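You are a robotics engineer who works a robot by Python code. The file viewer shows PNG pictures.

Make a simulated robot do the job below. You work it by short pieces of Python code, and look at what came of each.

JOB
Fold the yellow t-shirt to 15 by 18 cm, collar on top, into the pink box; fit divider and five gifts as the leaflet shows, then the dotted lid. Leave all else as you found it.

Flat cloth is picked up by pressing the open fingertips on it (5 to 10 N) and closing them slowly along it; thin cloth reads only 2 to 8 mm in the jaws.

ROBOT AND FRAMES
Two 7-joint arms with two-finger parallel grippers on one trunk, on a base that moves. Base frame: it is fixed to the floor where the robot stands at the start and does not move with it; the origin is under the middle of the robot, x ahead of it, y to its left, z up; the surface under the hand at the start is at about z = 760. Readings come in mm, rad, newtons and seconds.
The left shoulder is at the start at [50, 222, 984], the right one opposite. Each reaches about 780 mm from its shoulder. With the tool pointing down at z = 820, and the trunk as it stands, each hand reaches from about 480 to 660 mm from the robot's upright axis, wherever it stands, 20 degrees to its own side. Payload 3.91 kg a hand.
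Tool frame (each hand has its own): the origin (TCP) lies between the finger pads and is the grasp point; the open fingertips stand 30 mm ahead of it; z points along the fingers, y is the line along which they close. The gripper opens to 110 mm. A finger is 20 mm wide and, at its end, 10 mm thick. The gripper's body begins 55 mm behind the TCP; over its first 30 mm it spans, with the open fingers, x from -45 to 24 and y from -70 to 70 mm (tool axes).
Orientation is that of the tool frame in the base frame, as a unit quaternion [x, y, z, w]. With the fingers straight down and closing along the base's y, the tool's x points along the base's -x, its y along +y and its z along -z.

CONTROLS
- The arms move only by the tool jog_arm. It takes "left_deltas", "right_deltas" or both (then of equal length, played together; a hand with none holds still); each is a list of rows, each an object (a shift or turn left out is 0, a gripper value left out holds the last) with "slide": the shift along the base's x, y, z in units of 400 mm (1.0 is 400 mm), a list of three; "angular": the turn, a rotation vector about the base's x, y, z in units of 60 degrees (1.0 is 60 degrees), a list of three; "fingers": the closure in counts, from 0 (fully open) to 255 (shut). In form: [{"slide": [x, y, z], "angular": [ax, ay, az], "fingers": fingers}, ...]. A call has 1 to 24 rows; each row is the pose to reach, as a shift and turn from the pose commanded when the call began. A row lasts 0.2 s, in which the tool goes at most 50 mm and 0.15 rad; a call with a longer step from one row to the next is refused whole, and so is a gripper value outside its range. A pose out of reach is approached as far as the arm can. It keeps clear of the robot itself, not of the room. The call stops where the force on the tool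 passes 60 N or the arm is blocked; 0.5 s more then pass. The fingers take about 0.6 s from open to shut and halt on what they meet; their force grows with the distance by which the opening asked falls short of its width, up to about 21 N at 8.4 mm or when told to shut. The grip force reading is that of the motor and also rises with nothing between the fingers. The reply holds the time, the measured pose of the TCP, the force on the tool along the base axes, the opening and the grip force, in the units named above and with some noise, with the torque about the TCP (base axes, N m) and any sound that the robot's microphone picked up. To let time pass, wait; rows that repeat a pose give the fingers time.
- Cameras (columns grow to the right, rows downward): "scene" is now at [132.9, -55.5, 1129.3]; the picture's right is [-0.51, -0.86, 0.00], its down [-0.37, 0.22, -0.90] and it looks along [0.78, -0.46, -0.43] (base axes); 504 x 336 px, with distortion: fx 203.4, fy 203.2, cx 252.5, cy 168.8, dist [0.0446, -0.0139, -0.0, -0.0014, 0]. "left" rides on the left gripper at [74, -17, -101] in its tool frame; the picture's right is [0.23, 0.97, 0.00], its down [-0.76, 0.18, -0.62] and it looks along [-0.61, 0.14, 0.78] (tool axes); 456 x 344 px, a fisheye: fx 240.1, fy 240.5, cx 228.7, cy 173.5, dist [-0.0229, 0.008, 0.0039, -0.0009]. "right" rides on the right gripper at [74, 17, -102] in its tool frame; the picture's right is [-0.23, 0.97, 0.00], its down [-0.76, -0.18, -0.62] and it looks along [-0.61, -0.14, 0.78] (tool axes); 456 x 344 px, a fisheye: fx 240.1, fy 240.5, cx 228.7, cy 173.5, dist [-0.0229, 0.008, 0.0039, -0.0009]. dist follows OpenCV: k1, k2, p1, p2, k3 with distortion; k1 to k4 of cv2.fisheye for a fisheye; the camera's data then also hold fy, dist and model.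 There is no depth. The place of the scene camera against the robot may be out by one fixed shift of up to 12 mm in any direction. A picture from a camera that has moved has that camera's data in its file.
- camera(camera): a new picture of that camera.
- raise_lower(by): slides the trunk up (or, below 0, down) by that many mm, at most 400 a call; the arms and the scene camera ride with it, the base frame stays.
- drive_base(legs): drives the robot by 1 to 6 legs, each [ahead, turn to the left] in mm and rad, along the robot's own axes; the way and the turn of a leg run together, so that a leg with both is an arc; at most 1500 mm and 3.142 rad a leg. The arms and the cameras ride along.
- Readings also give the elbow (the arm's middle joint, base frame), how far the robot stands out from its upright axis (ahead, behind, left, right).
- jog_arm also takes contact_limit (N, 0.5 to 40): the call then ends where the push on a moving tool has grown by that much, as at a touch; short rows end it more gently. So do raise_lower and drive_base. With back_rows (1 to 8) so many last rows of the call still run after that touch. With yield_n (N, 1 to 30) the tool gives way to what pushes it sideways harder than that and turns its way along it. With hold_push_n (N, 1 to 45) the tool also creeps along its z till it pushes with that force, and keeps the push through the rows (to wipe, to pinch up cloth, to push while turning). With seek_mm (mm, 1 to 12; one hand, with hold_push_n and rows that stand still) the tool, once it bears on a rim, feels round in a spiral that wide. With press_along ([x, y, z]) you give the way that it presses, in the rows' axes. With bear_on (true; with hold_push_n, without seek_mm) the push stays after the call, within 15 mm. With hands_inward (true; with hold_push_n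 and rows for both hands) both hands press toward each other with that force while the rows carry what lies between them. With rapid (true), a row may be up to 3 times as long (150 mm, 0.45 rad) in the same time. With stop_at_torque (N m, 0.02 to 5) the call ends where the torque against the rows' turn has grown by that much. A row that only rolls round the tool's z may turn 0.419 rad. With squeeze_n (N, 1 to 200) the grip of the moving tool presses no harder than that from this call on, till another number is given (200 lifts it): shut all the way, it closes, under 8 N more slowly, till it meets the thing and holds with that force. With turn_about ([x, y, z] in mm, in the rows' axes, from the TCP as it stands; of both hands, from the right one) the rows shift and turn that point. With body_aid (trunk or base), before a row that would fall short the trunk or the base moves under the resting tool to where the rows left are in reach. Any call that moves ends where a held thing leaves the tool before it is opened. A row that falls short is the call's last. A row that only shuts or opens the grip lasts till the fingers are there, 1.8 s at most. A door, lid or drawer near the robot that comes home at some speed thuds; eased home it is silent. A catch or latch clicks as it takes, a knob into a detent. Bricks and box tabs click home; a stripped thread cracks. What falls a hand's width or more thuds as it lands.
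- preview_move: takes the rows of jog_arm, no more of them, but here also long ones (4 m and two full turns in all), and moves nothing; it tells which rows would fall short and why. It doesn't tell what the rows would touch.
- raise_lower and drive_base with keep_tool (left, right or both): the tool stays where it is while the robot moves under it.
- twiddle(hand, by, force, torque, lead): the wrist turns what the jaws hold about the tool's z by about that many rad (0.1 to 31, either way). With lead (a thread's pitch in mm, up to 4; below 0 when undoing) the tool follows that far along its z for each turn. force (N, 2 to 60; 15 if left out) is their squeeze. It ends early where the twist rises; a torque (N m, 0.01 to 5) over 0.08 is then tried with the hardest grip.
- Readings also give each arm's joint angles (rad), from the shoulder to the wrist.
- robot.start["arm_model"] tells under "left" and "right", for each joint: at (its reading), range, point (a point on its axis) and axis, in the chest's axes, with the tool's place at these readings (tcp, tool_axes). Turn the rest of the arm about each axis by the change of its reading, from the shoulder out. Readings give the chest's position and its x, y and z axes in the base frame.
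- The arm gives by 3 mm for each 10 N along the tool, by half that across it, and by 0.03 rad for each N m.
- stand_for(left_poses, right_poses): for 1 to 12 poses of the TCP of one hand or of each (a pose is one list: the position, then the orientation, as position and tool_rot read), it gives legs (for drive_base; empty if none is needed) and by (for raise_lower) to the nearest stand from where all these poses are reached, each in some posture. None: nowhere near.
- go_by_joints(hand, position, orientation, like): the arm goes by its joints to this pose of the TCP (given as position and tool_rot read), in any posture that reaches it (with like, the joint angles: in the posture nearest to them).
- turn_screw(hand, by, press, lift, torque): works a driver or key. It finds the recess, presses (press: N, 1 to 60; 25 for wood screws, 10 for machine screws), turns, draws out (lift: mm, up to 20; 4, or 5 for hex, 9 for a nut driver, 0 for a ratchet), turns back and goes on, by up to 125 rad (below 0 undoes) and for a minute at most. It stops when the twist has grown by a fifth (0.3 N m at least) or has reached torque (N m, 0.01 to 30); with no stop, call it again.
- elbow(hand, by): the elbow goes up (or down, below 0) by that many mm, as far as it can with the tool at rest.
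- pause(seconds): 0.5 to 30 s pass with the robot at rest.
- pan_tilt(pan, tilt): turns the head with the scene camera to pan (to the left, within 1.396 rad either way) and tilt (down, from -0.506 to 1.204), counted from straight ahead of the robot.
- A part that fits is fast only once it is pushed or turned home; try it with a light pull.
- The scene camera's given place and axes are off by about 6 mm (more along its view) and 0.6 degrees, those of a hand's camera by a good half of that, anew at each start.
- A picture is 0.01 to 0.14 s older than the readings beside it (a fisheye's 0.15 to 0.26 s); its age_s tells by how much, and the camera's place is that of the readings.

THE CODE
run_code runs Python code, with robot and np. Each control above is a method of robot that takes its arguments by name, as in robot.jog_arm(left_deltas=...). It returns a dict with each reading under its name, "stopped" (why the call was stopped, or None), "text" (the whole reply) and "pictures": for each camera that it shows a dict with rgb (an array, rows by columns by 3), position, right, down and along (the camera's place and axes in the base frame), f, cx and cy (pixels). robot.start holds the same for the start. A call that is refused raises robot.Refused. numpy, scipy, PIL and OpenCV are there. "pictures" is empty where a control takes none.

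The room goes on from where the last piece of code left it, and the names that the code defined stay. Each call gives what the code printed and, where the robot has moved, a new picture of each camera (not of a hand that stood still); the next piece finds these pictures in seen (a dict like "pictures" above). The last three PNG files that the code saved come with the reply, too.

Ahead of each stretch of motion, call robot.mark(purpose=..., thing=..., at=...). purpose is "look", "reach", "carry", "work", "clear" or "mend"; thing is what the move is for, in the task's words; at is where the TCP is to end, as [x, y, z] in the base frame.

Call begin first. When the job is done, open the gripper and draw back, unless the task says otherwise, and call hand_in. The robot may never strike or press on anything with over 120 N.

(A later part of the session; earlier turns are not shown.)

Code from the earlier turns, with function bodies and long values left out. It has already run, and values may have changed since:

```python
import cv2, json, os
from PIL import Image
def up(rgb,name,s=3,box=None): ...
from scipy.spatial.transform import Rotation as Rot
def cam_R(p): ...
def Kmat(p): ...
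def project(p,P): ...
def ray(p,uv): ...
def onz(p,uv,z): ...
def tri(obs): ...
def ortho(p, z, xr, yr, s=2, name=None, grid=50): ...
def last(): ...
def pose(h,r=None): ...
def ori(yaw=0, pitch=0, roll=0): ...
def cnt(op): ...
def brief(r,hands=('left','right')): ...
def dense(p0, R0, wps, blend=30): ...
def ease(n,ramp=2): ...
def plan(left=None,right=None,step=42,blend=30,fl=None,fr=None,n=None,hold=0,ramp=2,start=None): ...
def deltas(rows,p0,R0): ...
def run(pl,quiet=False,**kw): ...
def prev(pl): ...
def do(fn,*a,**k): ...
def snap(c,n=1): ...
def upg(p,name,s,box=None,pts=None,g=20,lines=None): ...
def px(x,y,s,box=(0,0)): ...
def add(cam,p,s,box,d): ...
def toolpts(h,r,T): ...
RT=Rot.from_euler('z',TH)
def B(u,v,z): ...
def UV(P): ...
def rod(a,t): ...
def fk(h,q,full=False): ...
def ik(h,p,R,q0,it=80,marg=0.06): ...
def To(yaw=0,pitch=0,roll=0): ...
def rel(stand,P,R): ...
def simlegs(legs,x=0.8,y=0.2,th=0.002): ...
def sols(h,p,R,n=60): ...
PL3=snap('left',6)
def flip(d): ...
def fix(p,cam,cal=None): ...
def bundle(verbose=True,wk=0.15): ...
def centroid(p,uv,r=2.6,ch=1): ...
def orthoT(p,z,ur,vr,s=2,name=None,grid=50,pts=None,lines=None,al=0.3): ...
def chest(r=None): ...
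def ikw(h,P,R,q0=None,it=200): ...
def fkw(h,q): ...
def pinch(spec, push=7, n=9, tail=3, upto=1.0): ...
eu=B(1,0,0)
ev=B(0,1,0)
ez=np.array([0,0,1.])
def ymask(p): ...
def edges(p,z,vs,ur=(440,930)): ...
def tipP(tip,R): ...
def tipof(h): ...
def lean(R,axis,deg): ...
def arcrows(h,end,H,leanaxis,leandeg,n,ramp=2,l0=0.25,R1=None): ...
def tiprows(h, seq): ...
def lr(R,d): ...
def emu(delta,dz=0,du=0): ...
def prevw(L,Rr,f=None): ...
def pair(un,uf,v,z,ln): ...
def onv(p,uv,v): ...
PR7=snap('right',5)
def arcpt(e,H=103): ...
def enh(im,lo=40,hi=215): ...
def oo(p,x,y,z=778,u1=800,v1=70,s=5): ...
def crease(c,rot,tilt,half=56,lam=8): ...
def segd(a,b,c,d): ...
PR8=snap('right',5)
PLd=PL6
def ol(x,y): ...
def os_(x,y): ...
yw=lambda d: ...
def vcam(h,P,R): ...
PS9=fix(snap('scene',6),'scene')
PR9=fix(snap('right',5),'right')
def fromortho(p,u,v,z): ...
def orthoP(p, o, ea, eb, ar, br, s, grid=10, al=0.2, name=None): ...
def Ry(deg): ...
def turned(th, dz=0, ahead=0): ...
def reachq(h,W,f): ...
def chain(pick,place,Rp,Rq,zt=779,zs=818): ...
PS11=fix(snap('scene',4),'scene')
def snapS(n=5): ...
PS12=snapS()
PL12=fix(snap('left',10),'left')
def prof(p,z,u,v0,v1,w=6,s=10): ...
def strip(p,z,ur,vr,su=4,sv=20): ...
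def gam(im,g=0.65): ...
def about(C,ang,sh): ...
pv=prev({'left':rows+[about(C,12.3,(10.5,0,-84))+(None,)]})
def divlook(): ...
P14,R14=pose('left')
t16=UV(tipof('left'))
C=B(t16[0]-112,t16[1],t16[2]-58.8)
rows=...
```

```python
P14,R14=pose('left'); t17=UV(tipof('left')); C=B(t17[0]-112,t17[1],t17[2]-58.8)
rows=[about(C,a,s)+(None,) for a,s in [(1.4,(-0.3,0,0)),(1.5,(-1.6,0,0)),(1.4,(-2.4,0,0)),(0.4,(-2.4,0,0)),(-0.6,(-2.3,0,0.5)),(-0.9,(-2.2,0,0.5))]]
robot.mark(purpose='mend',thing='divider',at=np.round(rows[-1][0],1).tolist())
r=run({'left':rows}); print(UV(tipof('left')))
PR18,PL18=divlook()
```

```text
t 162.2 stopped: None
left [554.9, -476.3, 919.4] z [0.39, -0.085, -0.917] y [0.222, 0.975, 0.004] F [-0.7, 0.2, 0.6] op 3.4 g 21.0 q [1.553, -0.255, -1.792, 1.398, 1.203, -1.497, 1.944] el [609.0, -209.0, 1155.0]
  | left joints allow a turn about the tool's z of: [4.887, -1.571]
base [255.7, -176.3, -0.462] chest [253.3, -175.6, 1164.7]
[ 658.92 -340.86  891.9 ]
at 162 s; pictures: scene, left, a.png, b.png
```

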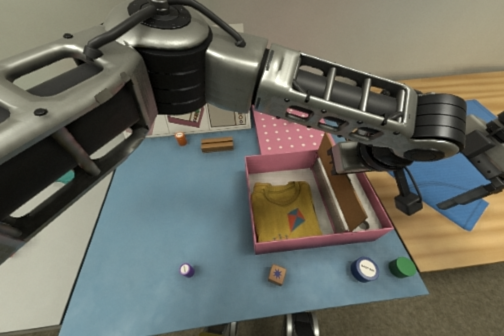

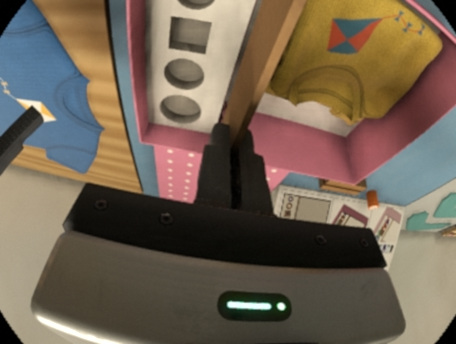

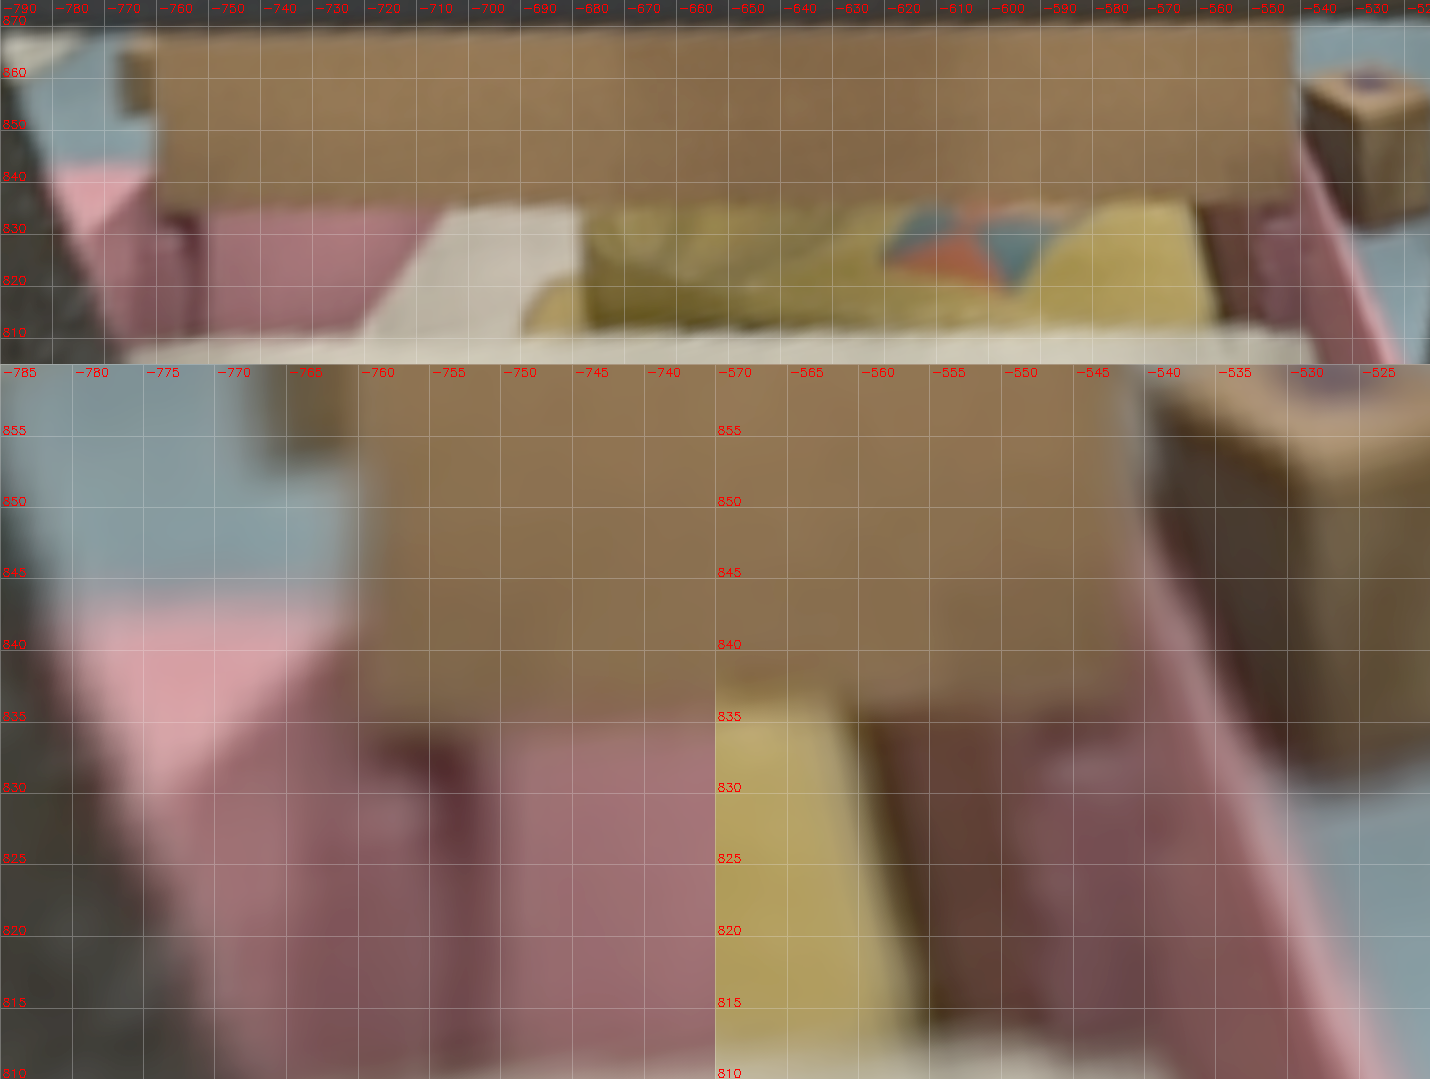

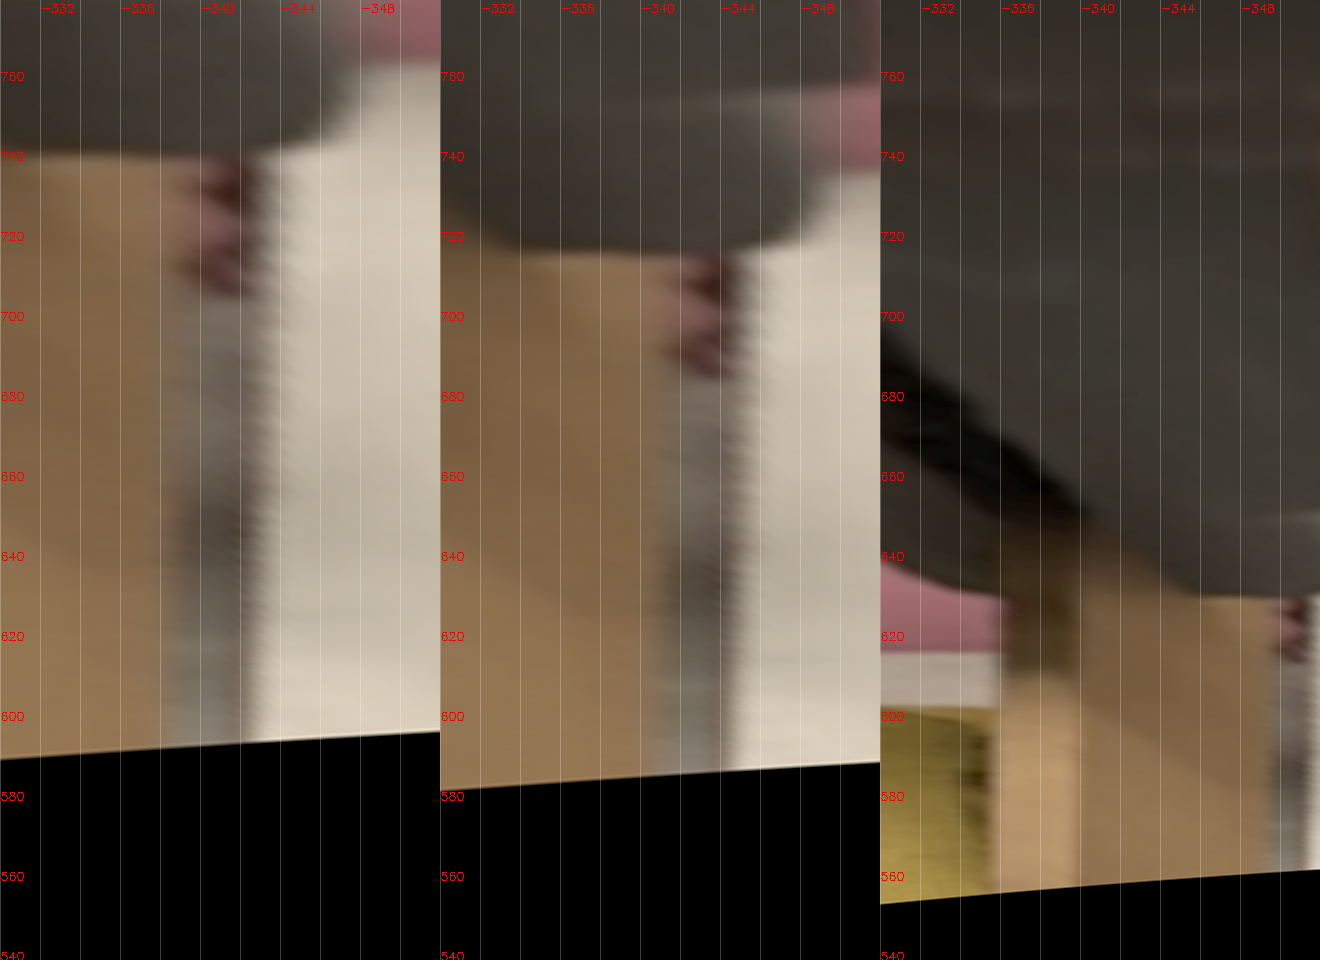

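```python
rows=tiprows('left',[(0,0,-3,None),(0,0,-7,None),(0,0,-12,None)])
robot.mark(purpose='carry',thing='divider',at=np.round(rows[-1][0]-62*ez,1).tolist())
r=run({'left':rows},contact_limit=5); print(UV(tipof('left')))
PR19,PL19=divlook()
```

```text
t 163.2 stopped: None
left [555.0, -476.2, 907.3] z [0.39, -0.085, -0.917] y [0.222, 0.975, 0.004] F [-1.5, -0.1, 0.8] op 3.4 g 21.5 q [1.553, -0.262, -1.827, 1.389, 1.208, -1.466, 1.955] el [607.0, -210.0, 1153.0]
  | left joints allow a turn about the tool's z of: [4.887, -1.571]
base [255.7, -176.3, -0.462] chest [253.3, -175.6, 1162.8]
[ 658.99 -340.74  879.8 ]
at 163 s; pictures: scene, left, a.png, b.png
```

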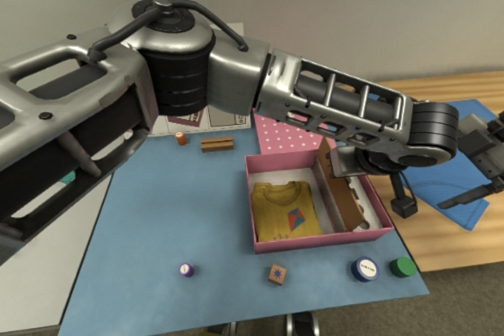

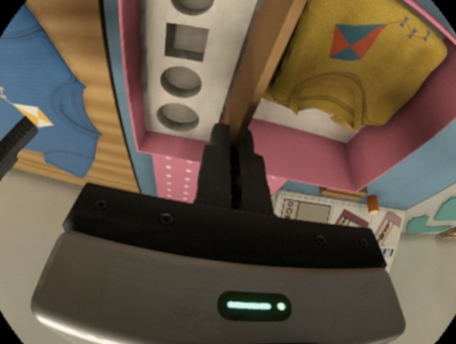

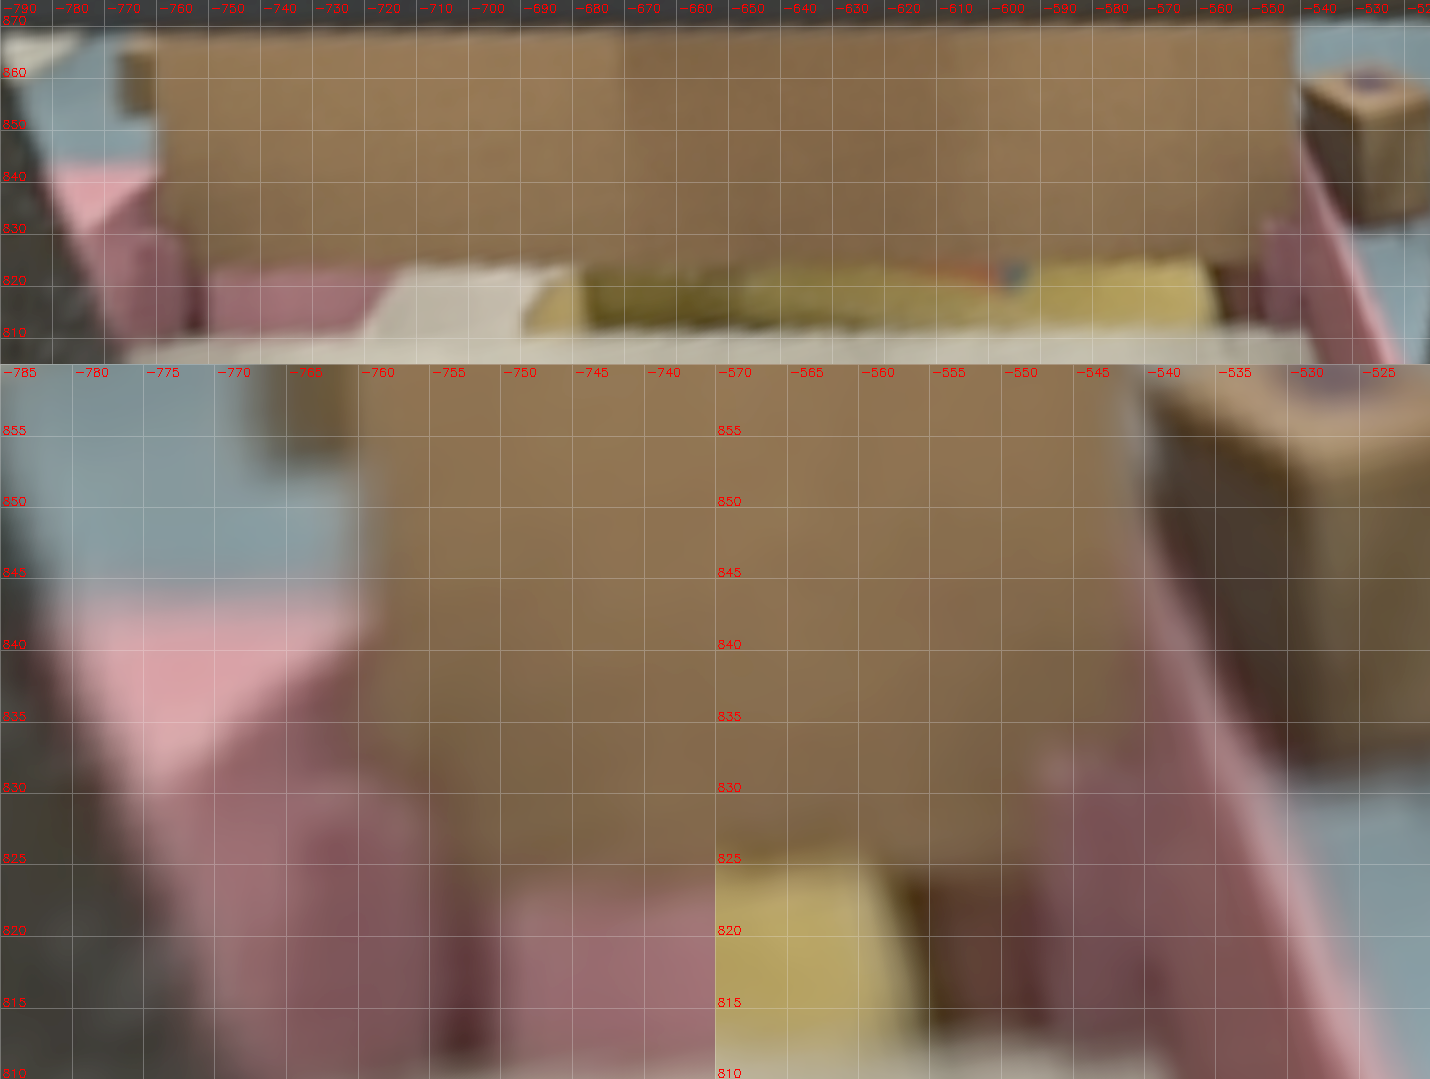

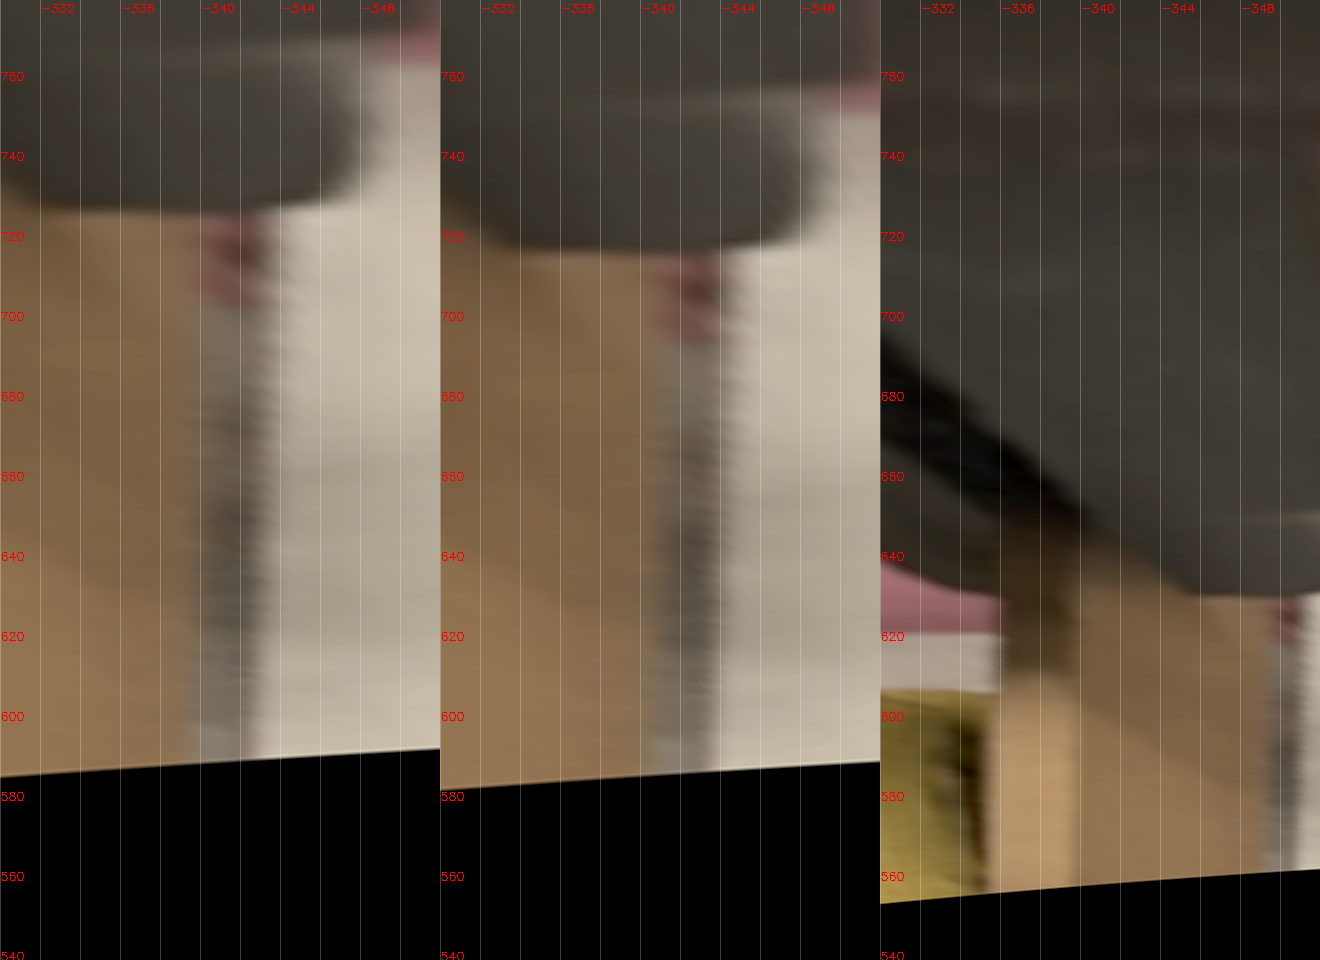

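```python
rows=tiprows('left',[(0,-0.1,-d,None) for d in (10,20,30,40,48,53,56,58,60,62,64)])
r=run({'left':rows},contact_limit=7); print(UV(tipof('left')))
PR20=fix(snap('right',8),'right'); PL20=fix(snap('left',5),'left')
gm=gam(orthoP(PR20,B(0,-343.4,0),-eu,ez,(-790,-515),(795,875),5.2)); Image.fromarray(gm).save('a.png'); upg(PL20,'b.png',2.2)
```

```text
t 166.9 stopped: stopped in row 11 (left hand): the force on the tool changed by as much as was asked; the commanded pose now lies on the row's line, as far along as the tool got
left [554.9, -476.3, 847.7] z [0.39, -0.085, -0.917] y [0.222, 0.975, 0.004] F [-2.2, 0.8, 2.9] op 3.4 g 21.2 q [1.426, -0.288, -1.916, 1.306, 1.114, -1.388, 1.965] el [598.0, -214.0, 1116.0]
  | left joints allow a turn about the tool's z of: [5.061, -1.571]
  | stopped in row 11 (left hand): the force on the tool changed by as much as was asked; the commanded pose now lies on the row's line, as far along as the tool got
base [255.7, -176.3, -0.462] chest [253.3, -175.5, 1162.7]
[ 658.92 -340.86  820.2 ]
at 167 s; pictures: scene, left, a.png, b.png
```

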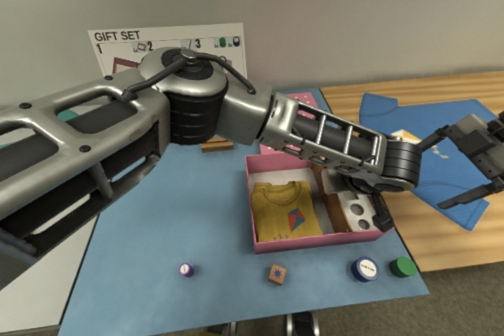

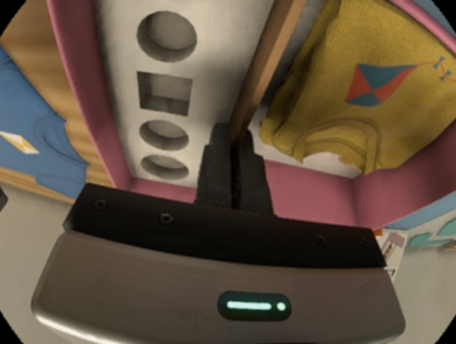

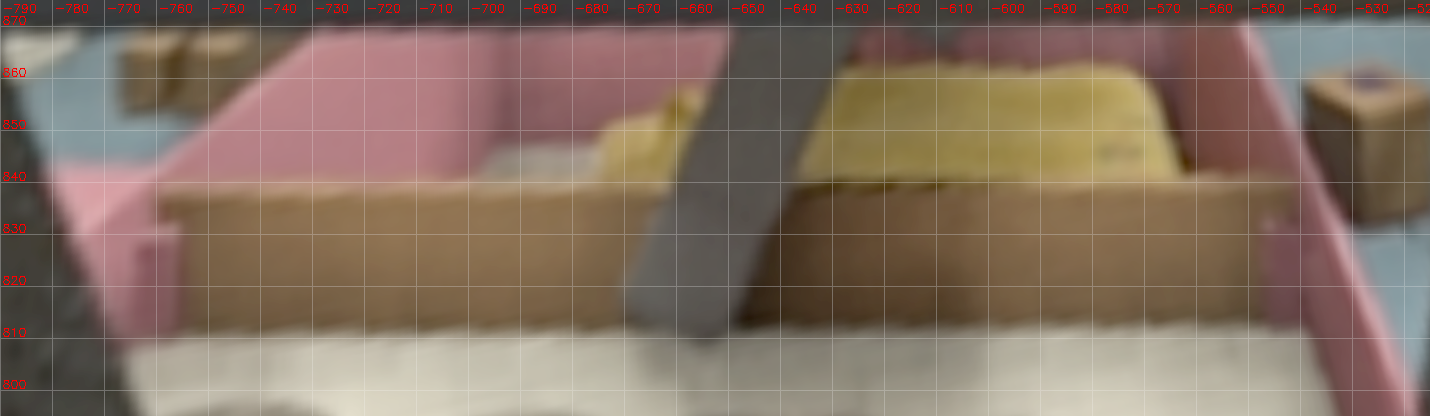

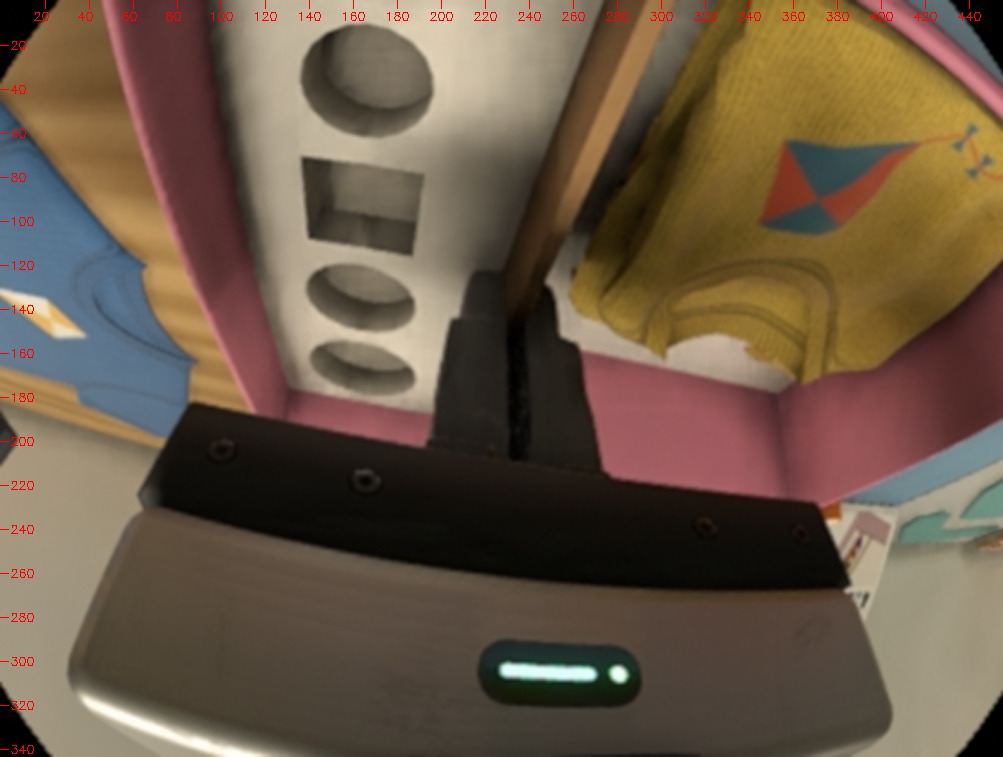

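```python
PS20=snapS(8)
def multi(ps,z,c,r=45,s=4,g=0.75,grid=10): return np.hstack([gam(orthoT(p,z,(c[0]-r,c[0]+r),(c[1]-r,c[1]+r),s,grid=grid,al=0.15),g) for p in ps])
Image.fromarray(np.vstack([multi((PS9,PS20,PR9,PR8),791,(477,-368)),multi((PS9,PS20,PR9,PR20),791,(471,-446)),multi((PS9,PS20,PR7,PLd),792,(488,-183))])).save('a.png')
Image.fromarray(np.vstack([multi((PS11,PS12,PL12,PL3),800,(912,56)),multi((PS9,PS20,PR7,PLd),796,(520,5))])).save('b.png')
for p in (PS9,PS20,PR9,PR8,PR7,PLd,PL3): print(UV(p['position']).round(0))
```

```text
[ 422.  -99. 1258.]
[ 422. -130. 1256.]
[ 597. -632.  975.]
[ 572. -385.  921.]
[ 529. -311. 1061.]
[ 674.    2. 1037.]
[ 687.  138. 1289.]
at 167 s; pictures: a.png, b.png
```

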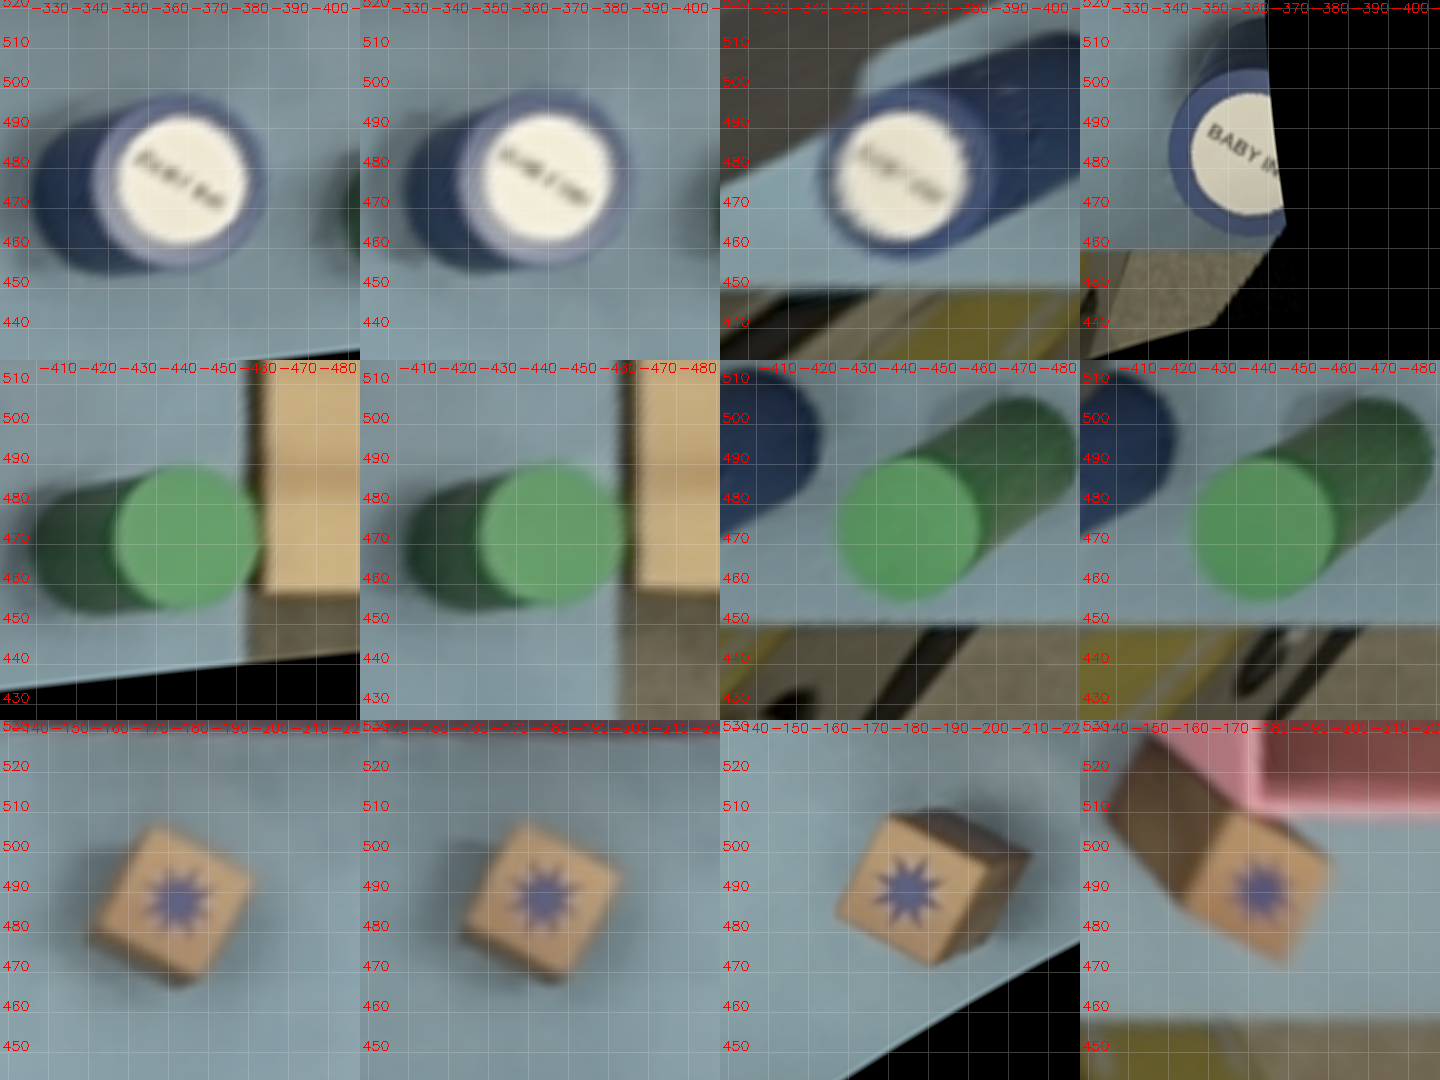

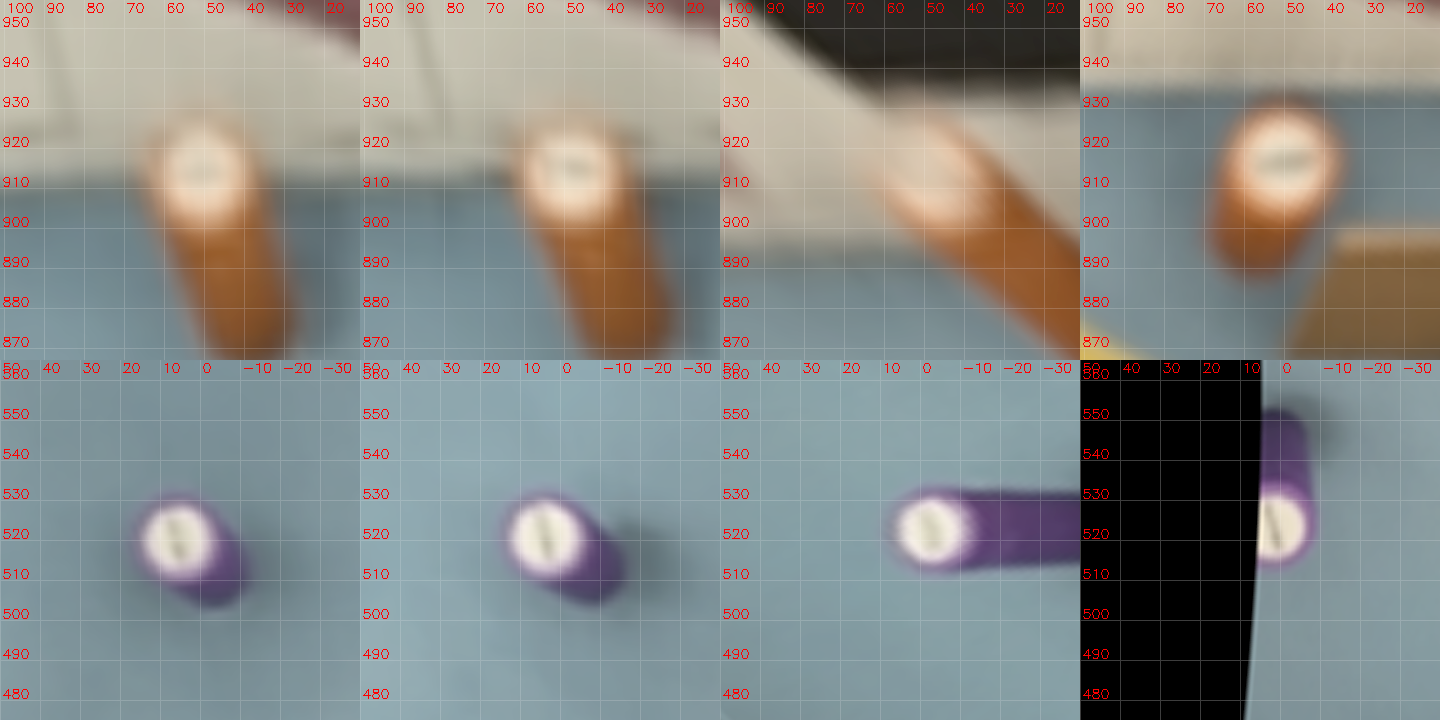

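```python
def merge(pa,pb,delay_b=0):
    (ha,ra),(hb,rb)=next(iter(pa.items())),next(iter(pb.items()))
    p0,R0_=pose(hb); rb=[(p0,R0_,None)]*delay_b+list(rb); ra=list(ra); n=max(len(ra),len(rb))
    return {ha:ra+[ra[-1]]*(n-len(ra)),hb:rb+[rb[-1]]*(n-len(rb))}
tl=UV(tipof('left')); Rl=pose('left')[1]; RO=To(-10,25)
pa=plan(left=[(tipP(B(tl[0]-4,tl[1],862),Rl),Rl),(tipP(B(tl[0]+15,tl[1]+50,885),Rl),Rl),(tipP(B(850,0,880),RO),RO),(tipP(B(899,54.5,832),RO),RO)],fl=[(0,cnt(22)),(0.4,cnt(46))],blend=25,step=45)
pa['left']=[(pose('left')[0],Rl,cnt(22))]+pa['left']
RB=To(25)
pb=plan(right=[(tipP(B(530,-420,875),To(50,8)),To(50,8)),(tipP(B(492,-378,858),To(30)),To(30)),(tipP(B(479,-368,828),RB),RB)],fr=cnt(64),blend=20,step=45)
pl=merge(pa,pb,5); pv=prev(pl)
for (a,Ra,_),(b,Rb,_) in zip(pl['left'],pl['right']): print(UV(a+Ra.apply([0,0,30])).round(0),UV(b+Rb.apply([0,0,30])).round(0))
```

```text
17 rows; every row is in reach
[ 659. -341.  820.] [ 614. -506.  885.]
[ 658. -341.  835.] [ 614. -506.  885.]
[ 657. -337.  861.] [ 614. -506.  885.]
[ 670. -301.  880.] [ 614. -506.  885.]
[ 691. -263.  885.] [ 614. -506.  885.]
[ 713. -226.  884.] [ 609. -501.  884.]
[ 736. -188.  883.] [ 600. -492.  883.]
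[ 759. -151.  883.] [ 587. -478.  881.]
[ 781. -113.  882.] [ 573. -463.  880.]
[804. -76. 881.] [ 560. -449.  878.]
[827. -38. 881.] [ 546. -435.  877.]
[850.  -1. 878.] [ 531. -421.  875.]
[874.  27. 856.] [ 519. -408.  870.]
[891.  45. 840.] [ 507. -394.  864.]
[899.  54. 832.] [ 494. -380.  858.]
[899.  54. 832.] [ 484. -372.  840.]
[899.  54. 832.] [ 479. -368.  828.]
at 167 s; pictures: scene
```

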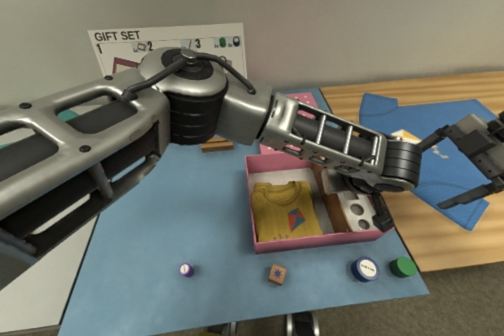

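```python
robot.mark(purpose='clear',thing='divider',at=np.round(pl['left'][4][0],1).tolist())
r=run({'left':pl['left'][:1]},quiet=True)
robot.mark(purpose='reach',thing='blue gift',at=np.round(pl['right'][-1][0],1).tolist())
r=run({h:pl[h][1:] for h in pl})
PR21=fix(snap('right',6),'right'); PL21=fix(snap('left',6),'left'); PS21=snapS(6)
print(UV(tipof('left')),UV(tipof('right')))
Image.fromarray(np.vstack([multi((PR21,PR9),792,(478,-368),r=40,s=7),multi((PL21,PL3),800,(914,52),r=40,s=7)])).save('a.png')
upg(PR21,'b.png',2.2); orthoT(PS21,812,(500,820),(-460,-120),3,'c.png')
```

```text
t 171.2 stopped: None
left [877.2, -141.7, 858.6] z [0.386, -0.163, -0.908] y [0.384, 0.923, -0.002] F [-1.2, -0.6, 0.3] op 46.3 g 0.0 q [1.574, 0.911, -2.019, 1.573, 1.187, -0.829, 0.948] el [673.0, 114.0, 1155.0]
right [384.9, -464.8, 858.0] z [-0.002, -0.002, -1.0] y [-0.209, 0.978, -0.002] F [2.0, 0.9, 0.8] op 64.2 g 0.1 q [0.967, 1.101, -1.492, 2.477, 1.04, -1.503, 0.71] el [198.0, -683.0, 1078.0]
  | left joints allow a turn about the tool's z of: [4.014, -2.094]
  | right joints allow a turn about the tool's z of: [2.618, -3.84]
base [255.7, -176.2, -0.462] chest [253.4, -175.5, 1163.4]
[899.12  54.76 831.36] [ 478.59 -367.63  828.  ]
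at 171 s; pictures: scene, right, left, a.png, b.png, c.png
```

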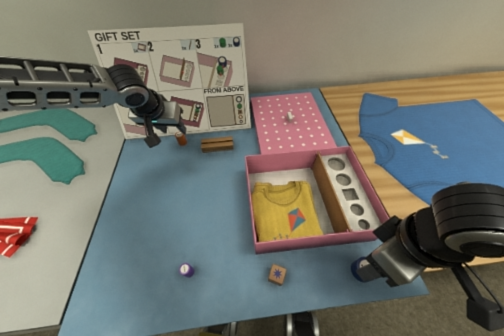

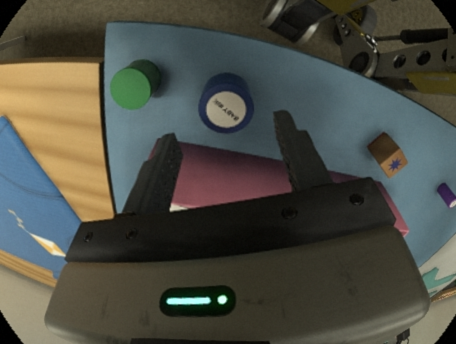

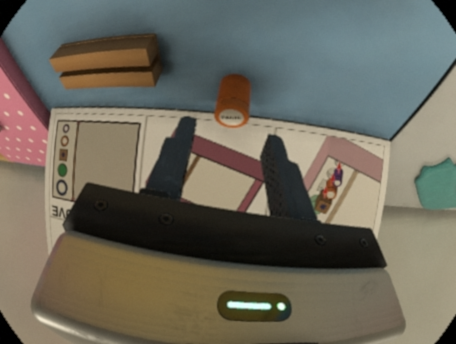

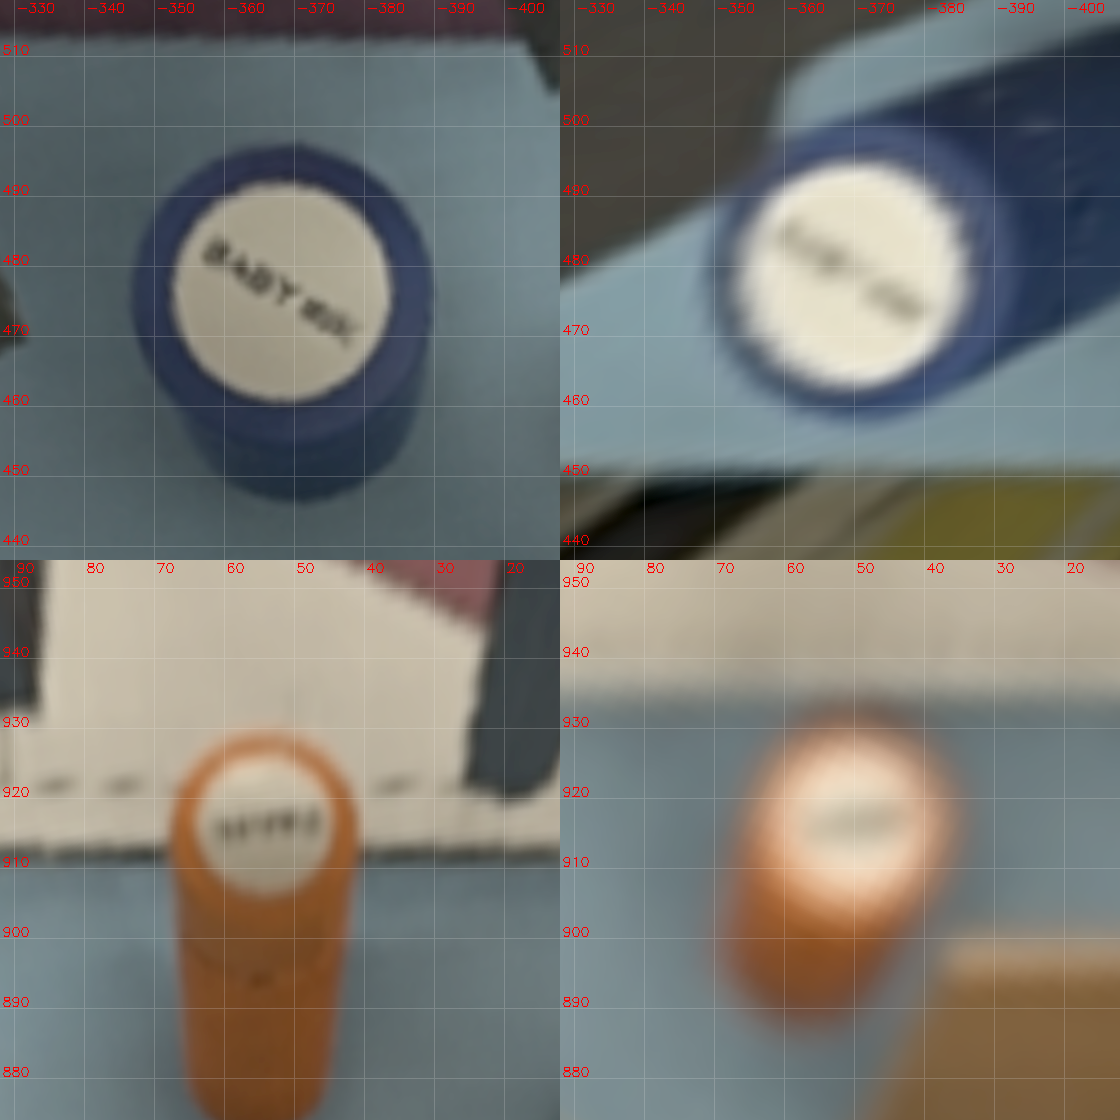

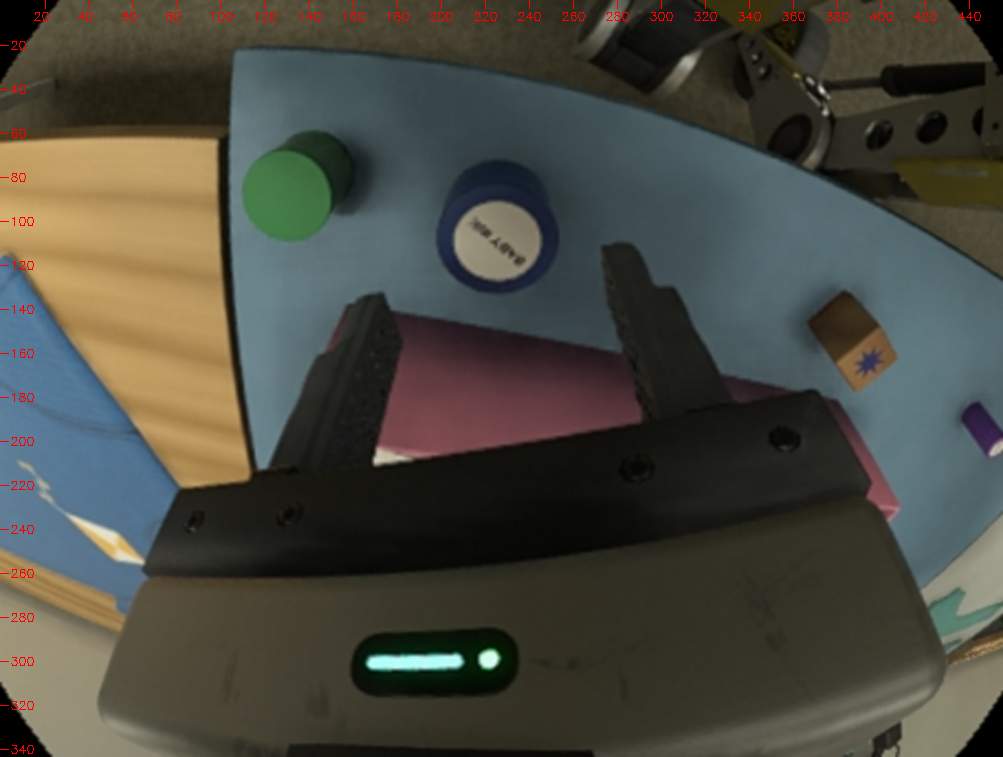

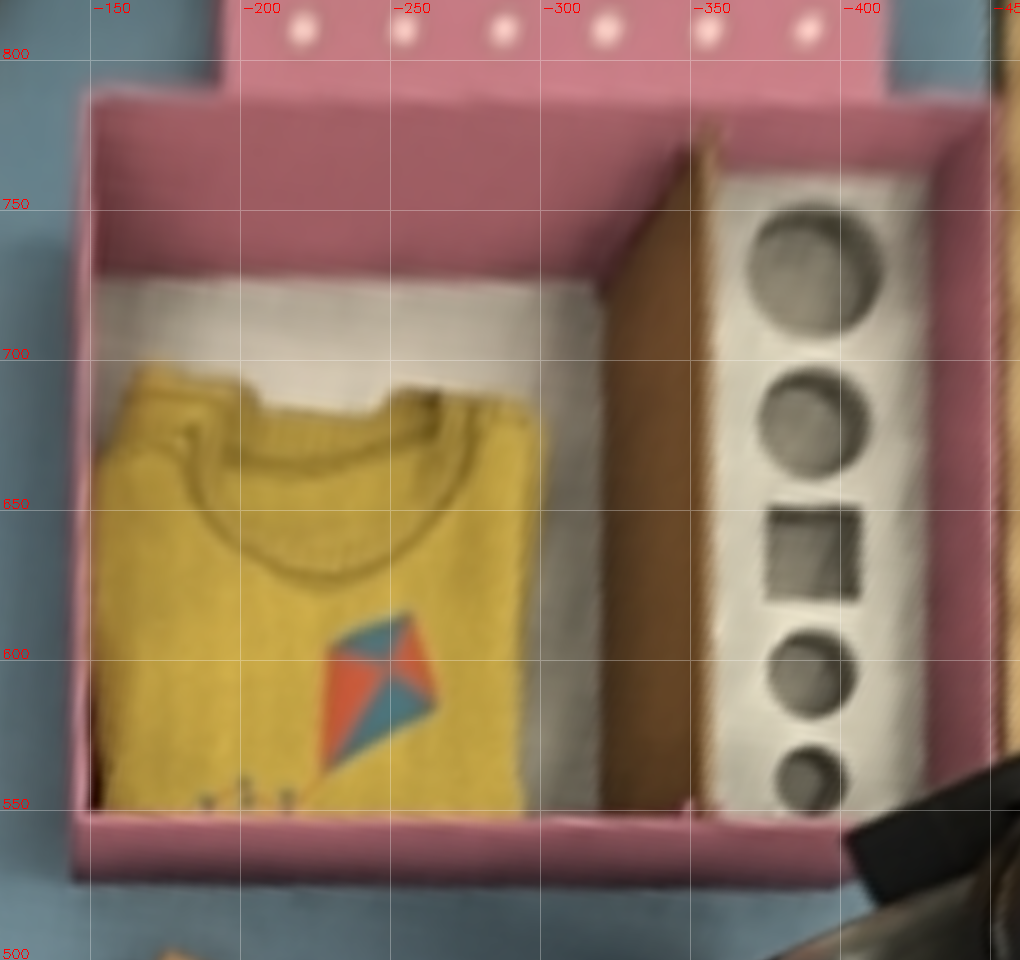

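```python
def fitcirc(p,z,c,r,arcs=((0,360),),w=3.5,sign=0,n=120,it=3,fixr=False,ch=None):
    c=np.array(c,float); rgb=np.asarray(p['rgb']).astype(np.float32)
    th=np.radians(np.concatenate([np.arange(a,b,360/n) for a,b in arcs]))
    for k in range(it):
        rs=r+np.arange(-w,w+1e-6,0.1)
        U_=c[0]+np.cos(th)[:,None]*rs; V_=c[1]+np.sin(th)[:,None]*rs
        uv=project(p,RT.apply(np.c_[U_.ravel(),V_.ravel(),np.full(U_.size,z)])).reshape(U_.shape+(2,)).astype(np.float32)
        pr_=cv2.remap(rgb,uv[...,0],uv[...,1],cv2.INTER_CUBIC); pr_=cv2.GaussianBlur(pr_,(0,0),sigmaX=4,sigmaY=0.6)
        g=np.gradient(pr_,axis=1); g=np.linalg.norm(g,axis=2) if sign==0 else sign*(g.sum(2) if ch is None else g@np.array(ch))
        j=g[:,3:-3].argmax(1)+3; E=np.c_[U_[np.arange(len(th)),j],V_[np.arange(len(th)),j]]
        from scipy.optimize import least_squares
        f=(lambda x_:np.linalg.norm(E-x_[:2],axis=1)-r) if fixr else (lambda x_:np.linalg.norm(E-x_[:2],axis=1)-x_[2])
        s_=least_squares(f,np.r_[c,r],loss='soft_l1',f_scale=0.25); c=s_.x[:2]; r=r if fixr else s_.x[2]; w=max(1.8,w*0.7)
    return c.round(2),round(float(r),2),round(float(np.median(np.abs(s_.fun))),2)
print('blue',fitcirc(PR21,791,(476.5,-368.2),15.7),fitcirc(PR21,791,(476.5,-368.2),21.4,((-110,110),)))
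print('green',[fitcirc(p,792,(473,-447),17.5) for p in (PR21,PR9,PR20,PS20)])
print('orange',fitcirc(PL21,799.5,(916.5,54),10))
PB=tipP(B(476.7,-368.2,780),RB); POr=tipP(B(916.7,54,788.5),RO)
ax=RO.apply([0,0,1])
L=[(POr-ax*30,RO,cnt(44)),(POr-ax*12,RO,cnt(42)),(POr-ax*2,RO,cnt(40)),(POr,RO,cnt(38)),(POr,RO,255)]
Rr=[(PB+32*ez,RB,cnt(60)),(PB+13*ez,RB,cnt(58)),(PB+2*ez,RB,cnt(56)),(PB,RB,cnt(54)),(PB,RB,255)]
robot.mark(purpose='reach',thing='blue gift',at=np.round(PB,1).tolist())
r=run({'left':L,'right':Rr},squeeze_n=200); print(UV(tipof('left')),UV(tipof('right')))
PR22=fix(snap('right',6),'right'); PL22=fix(snap('left',6),'left'); H22={h:pose(h) for h in ('left','right')}
Image.fromarray(np.hstack([upg(PR22,None,5,box=(160,40,300,190)),upg(PL22,None,5,box=(160,40,300,190))])).save('a.png')
Image.fromarray(np.hstack([multi((PR22,),791,(477,-368),r=40,s=8),multi((PL22,),799.5,(916,54),r=40,s=8)])).save('b.png')
```

```text
blue (array([ 476.79, -368.12]), 15.48, 0.09) (array([ 476.08, -368.24]), 21.81, 0.09)
green [(array([ 471.33, -446.51]), 17.69, 0.11), (array([ 474.49, -448.81]), 17.75, 0.18), (array([ 474.23, -447.51]), 17.76, 0.2), (array([ 472.36, -448.39]), 18.01, 0.24)]
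orange (array([916.84,  54.19]), 9.87, 0.1)
t 173.2 stopped: None
left [894.0, -146.8, 816.0] z [0.389, -0.166, -0.906] y [0.39, 0.921, -0.002] F [-0.8, -0.7, -0.2] op 26.8 g 20.6 q [1.484, 0.82, -2.044, 1.407, 1.199, -0.716, 0.916] el [680.0, 90.0, 1135.0]
right [383.2, -465.5, 810.2] z [0.008, 0.001, -1.0] y [-0.209, 0.978, -0.001] F [1.7, 0.9, 0.0] op 42.6 g 21.1 q [0.888, 1.08, -1.59, 2.382, 0.887, -1.386, 0.698] el [196.0, -678.0, 1064.0]
  | left joints allow a turn about the tool's z of: [4.014, -2.269]
  | right joints allow a turn about the tool's z of: [2.443, -4.014]
base [255.7, -176.3, -0.462] chest [253.3, -175.5, 1163.4]
[916.73  53.43 788.81] [ 477.36 -368.54  780.2 ]
at 173 s; pictures: scene, right, left, a.png, b.png
```

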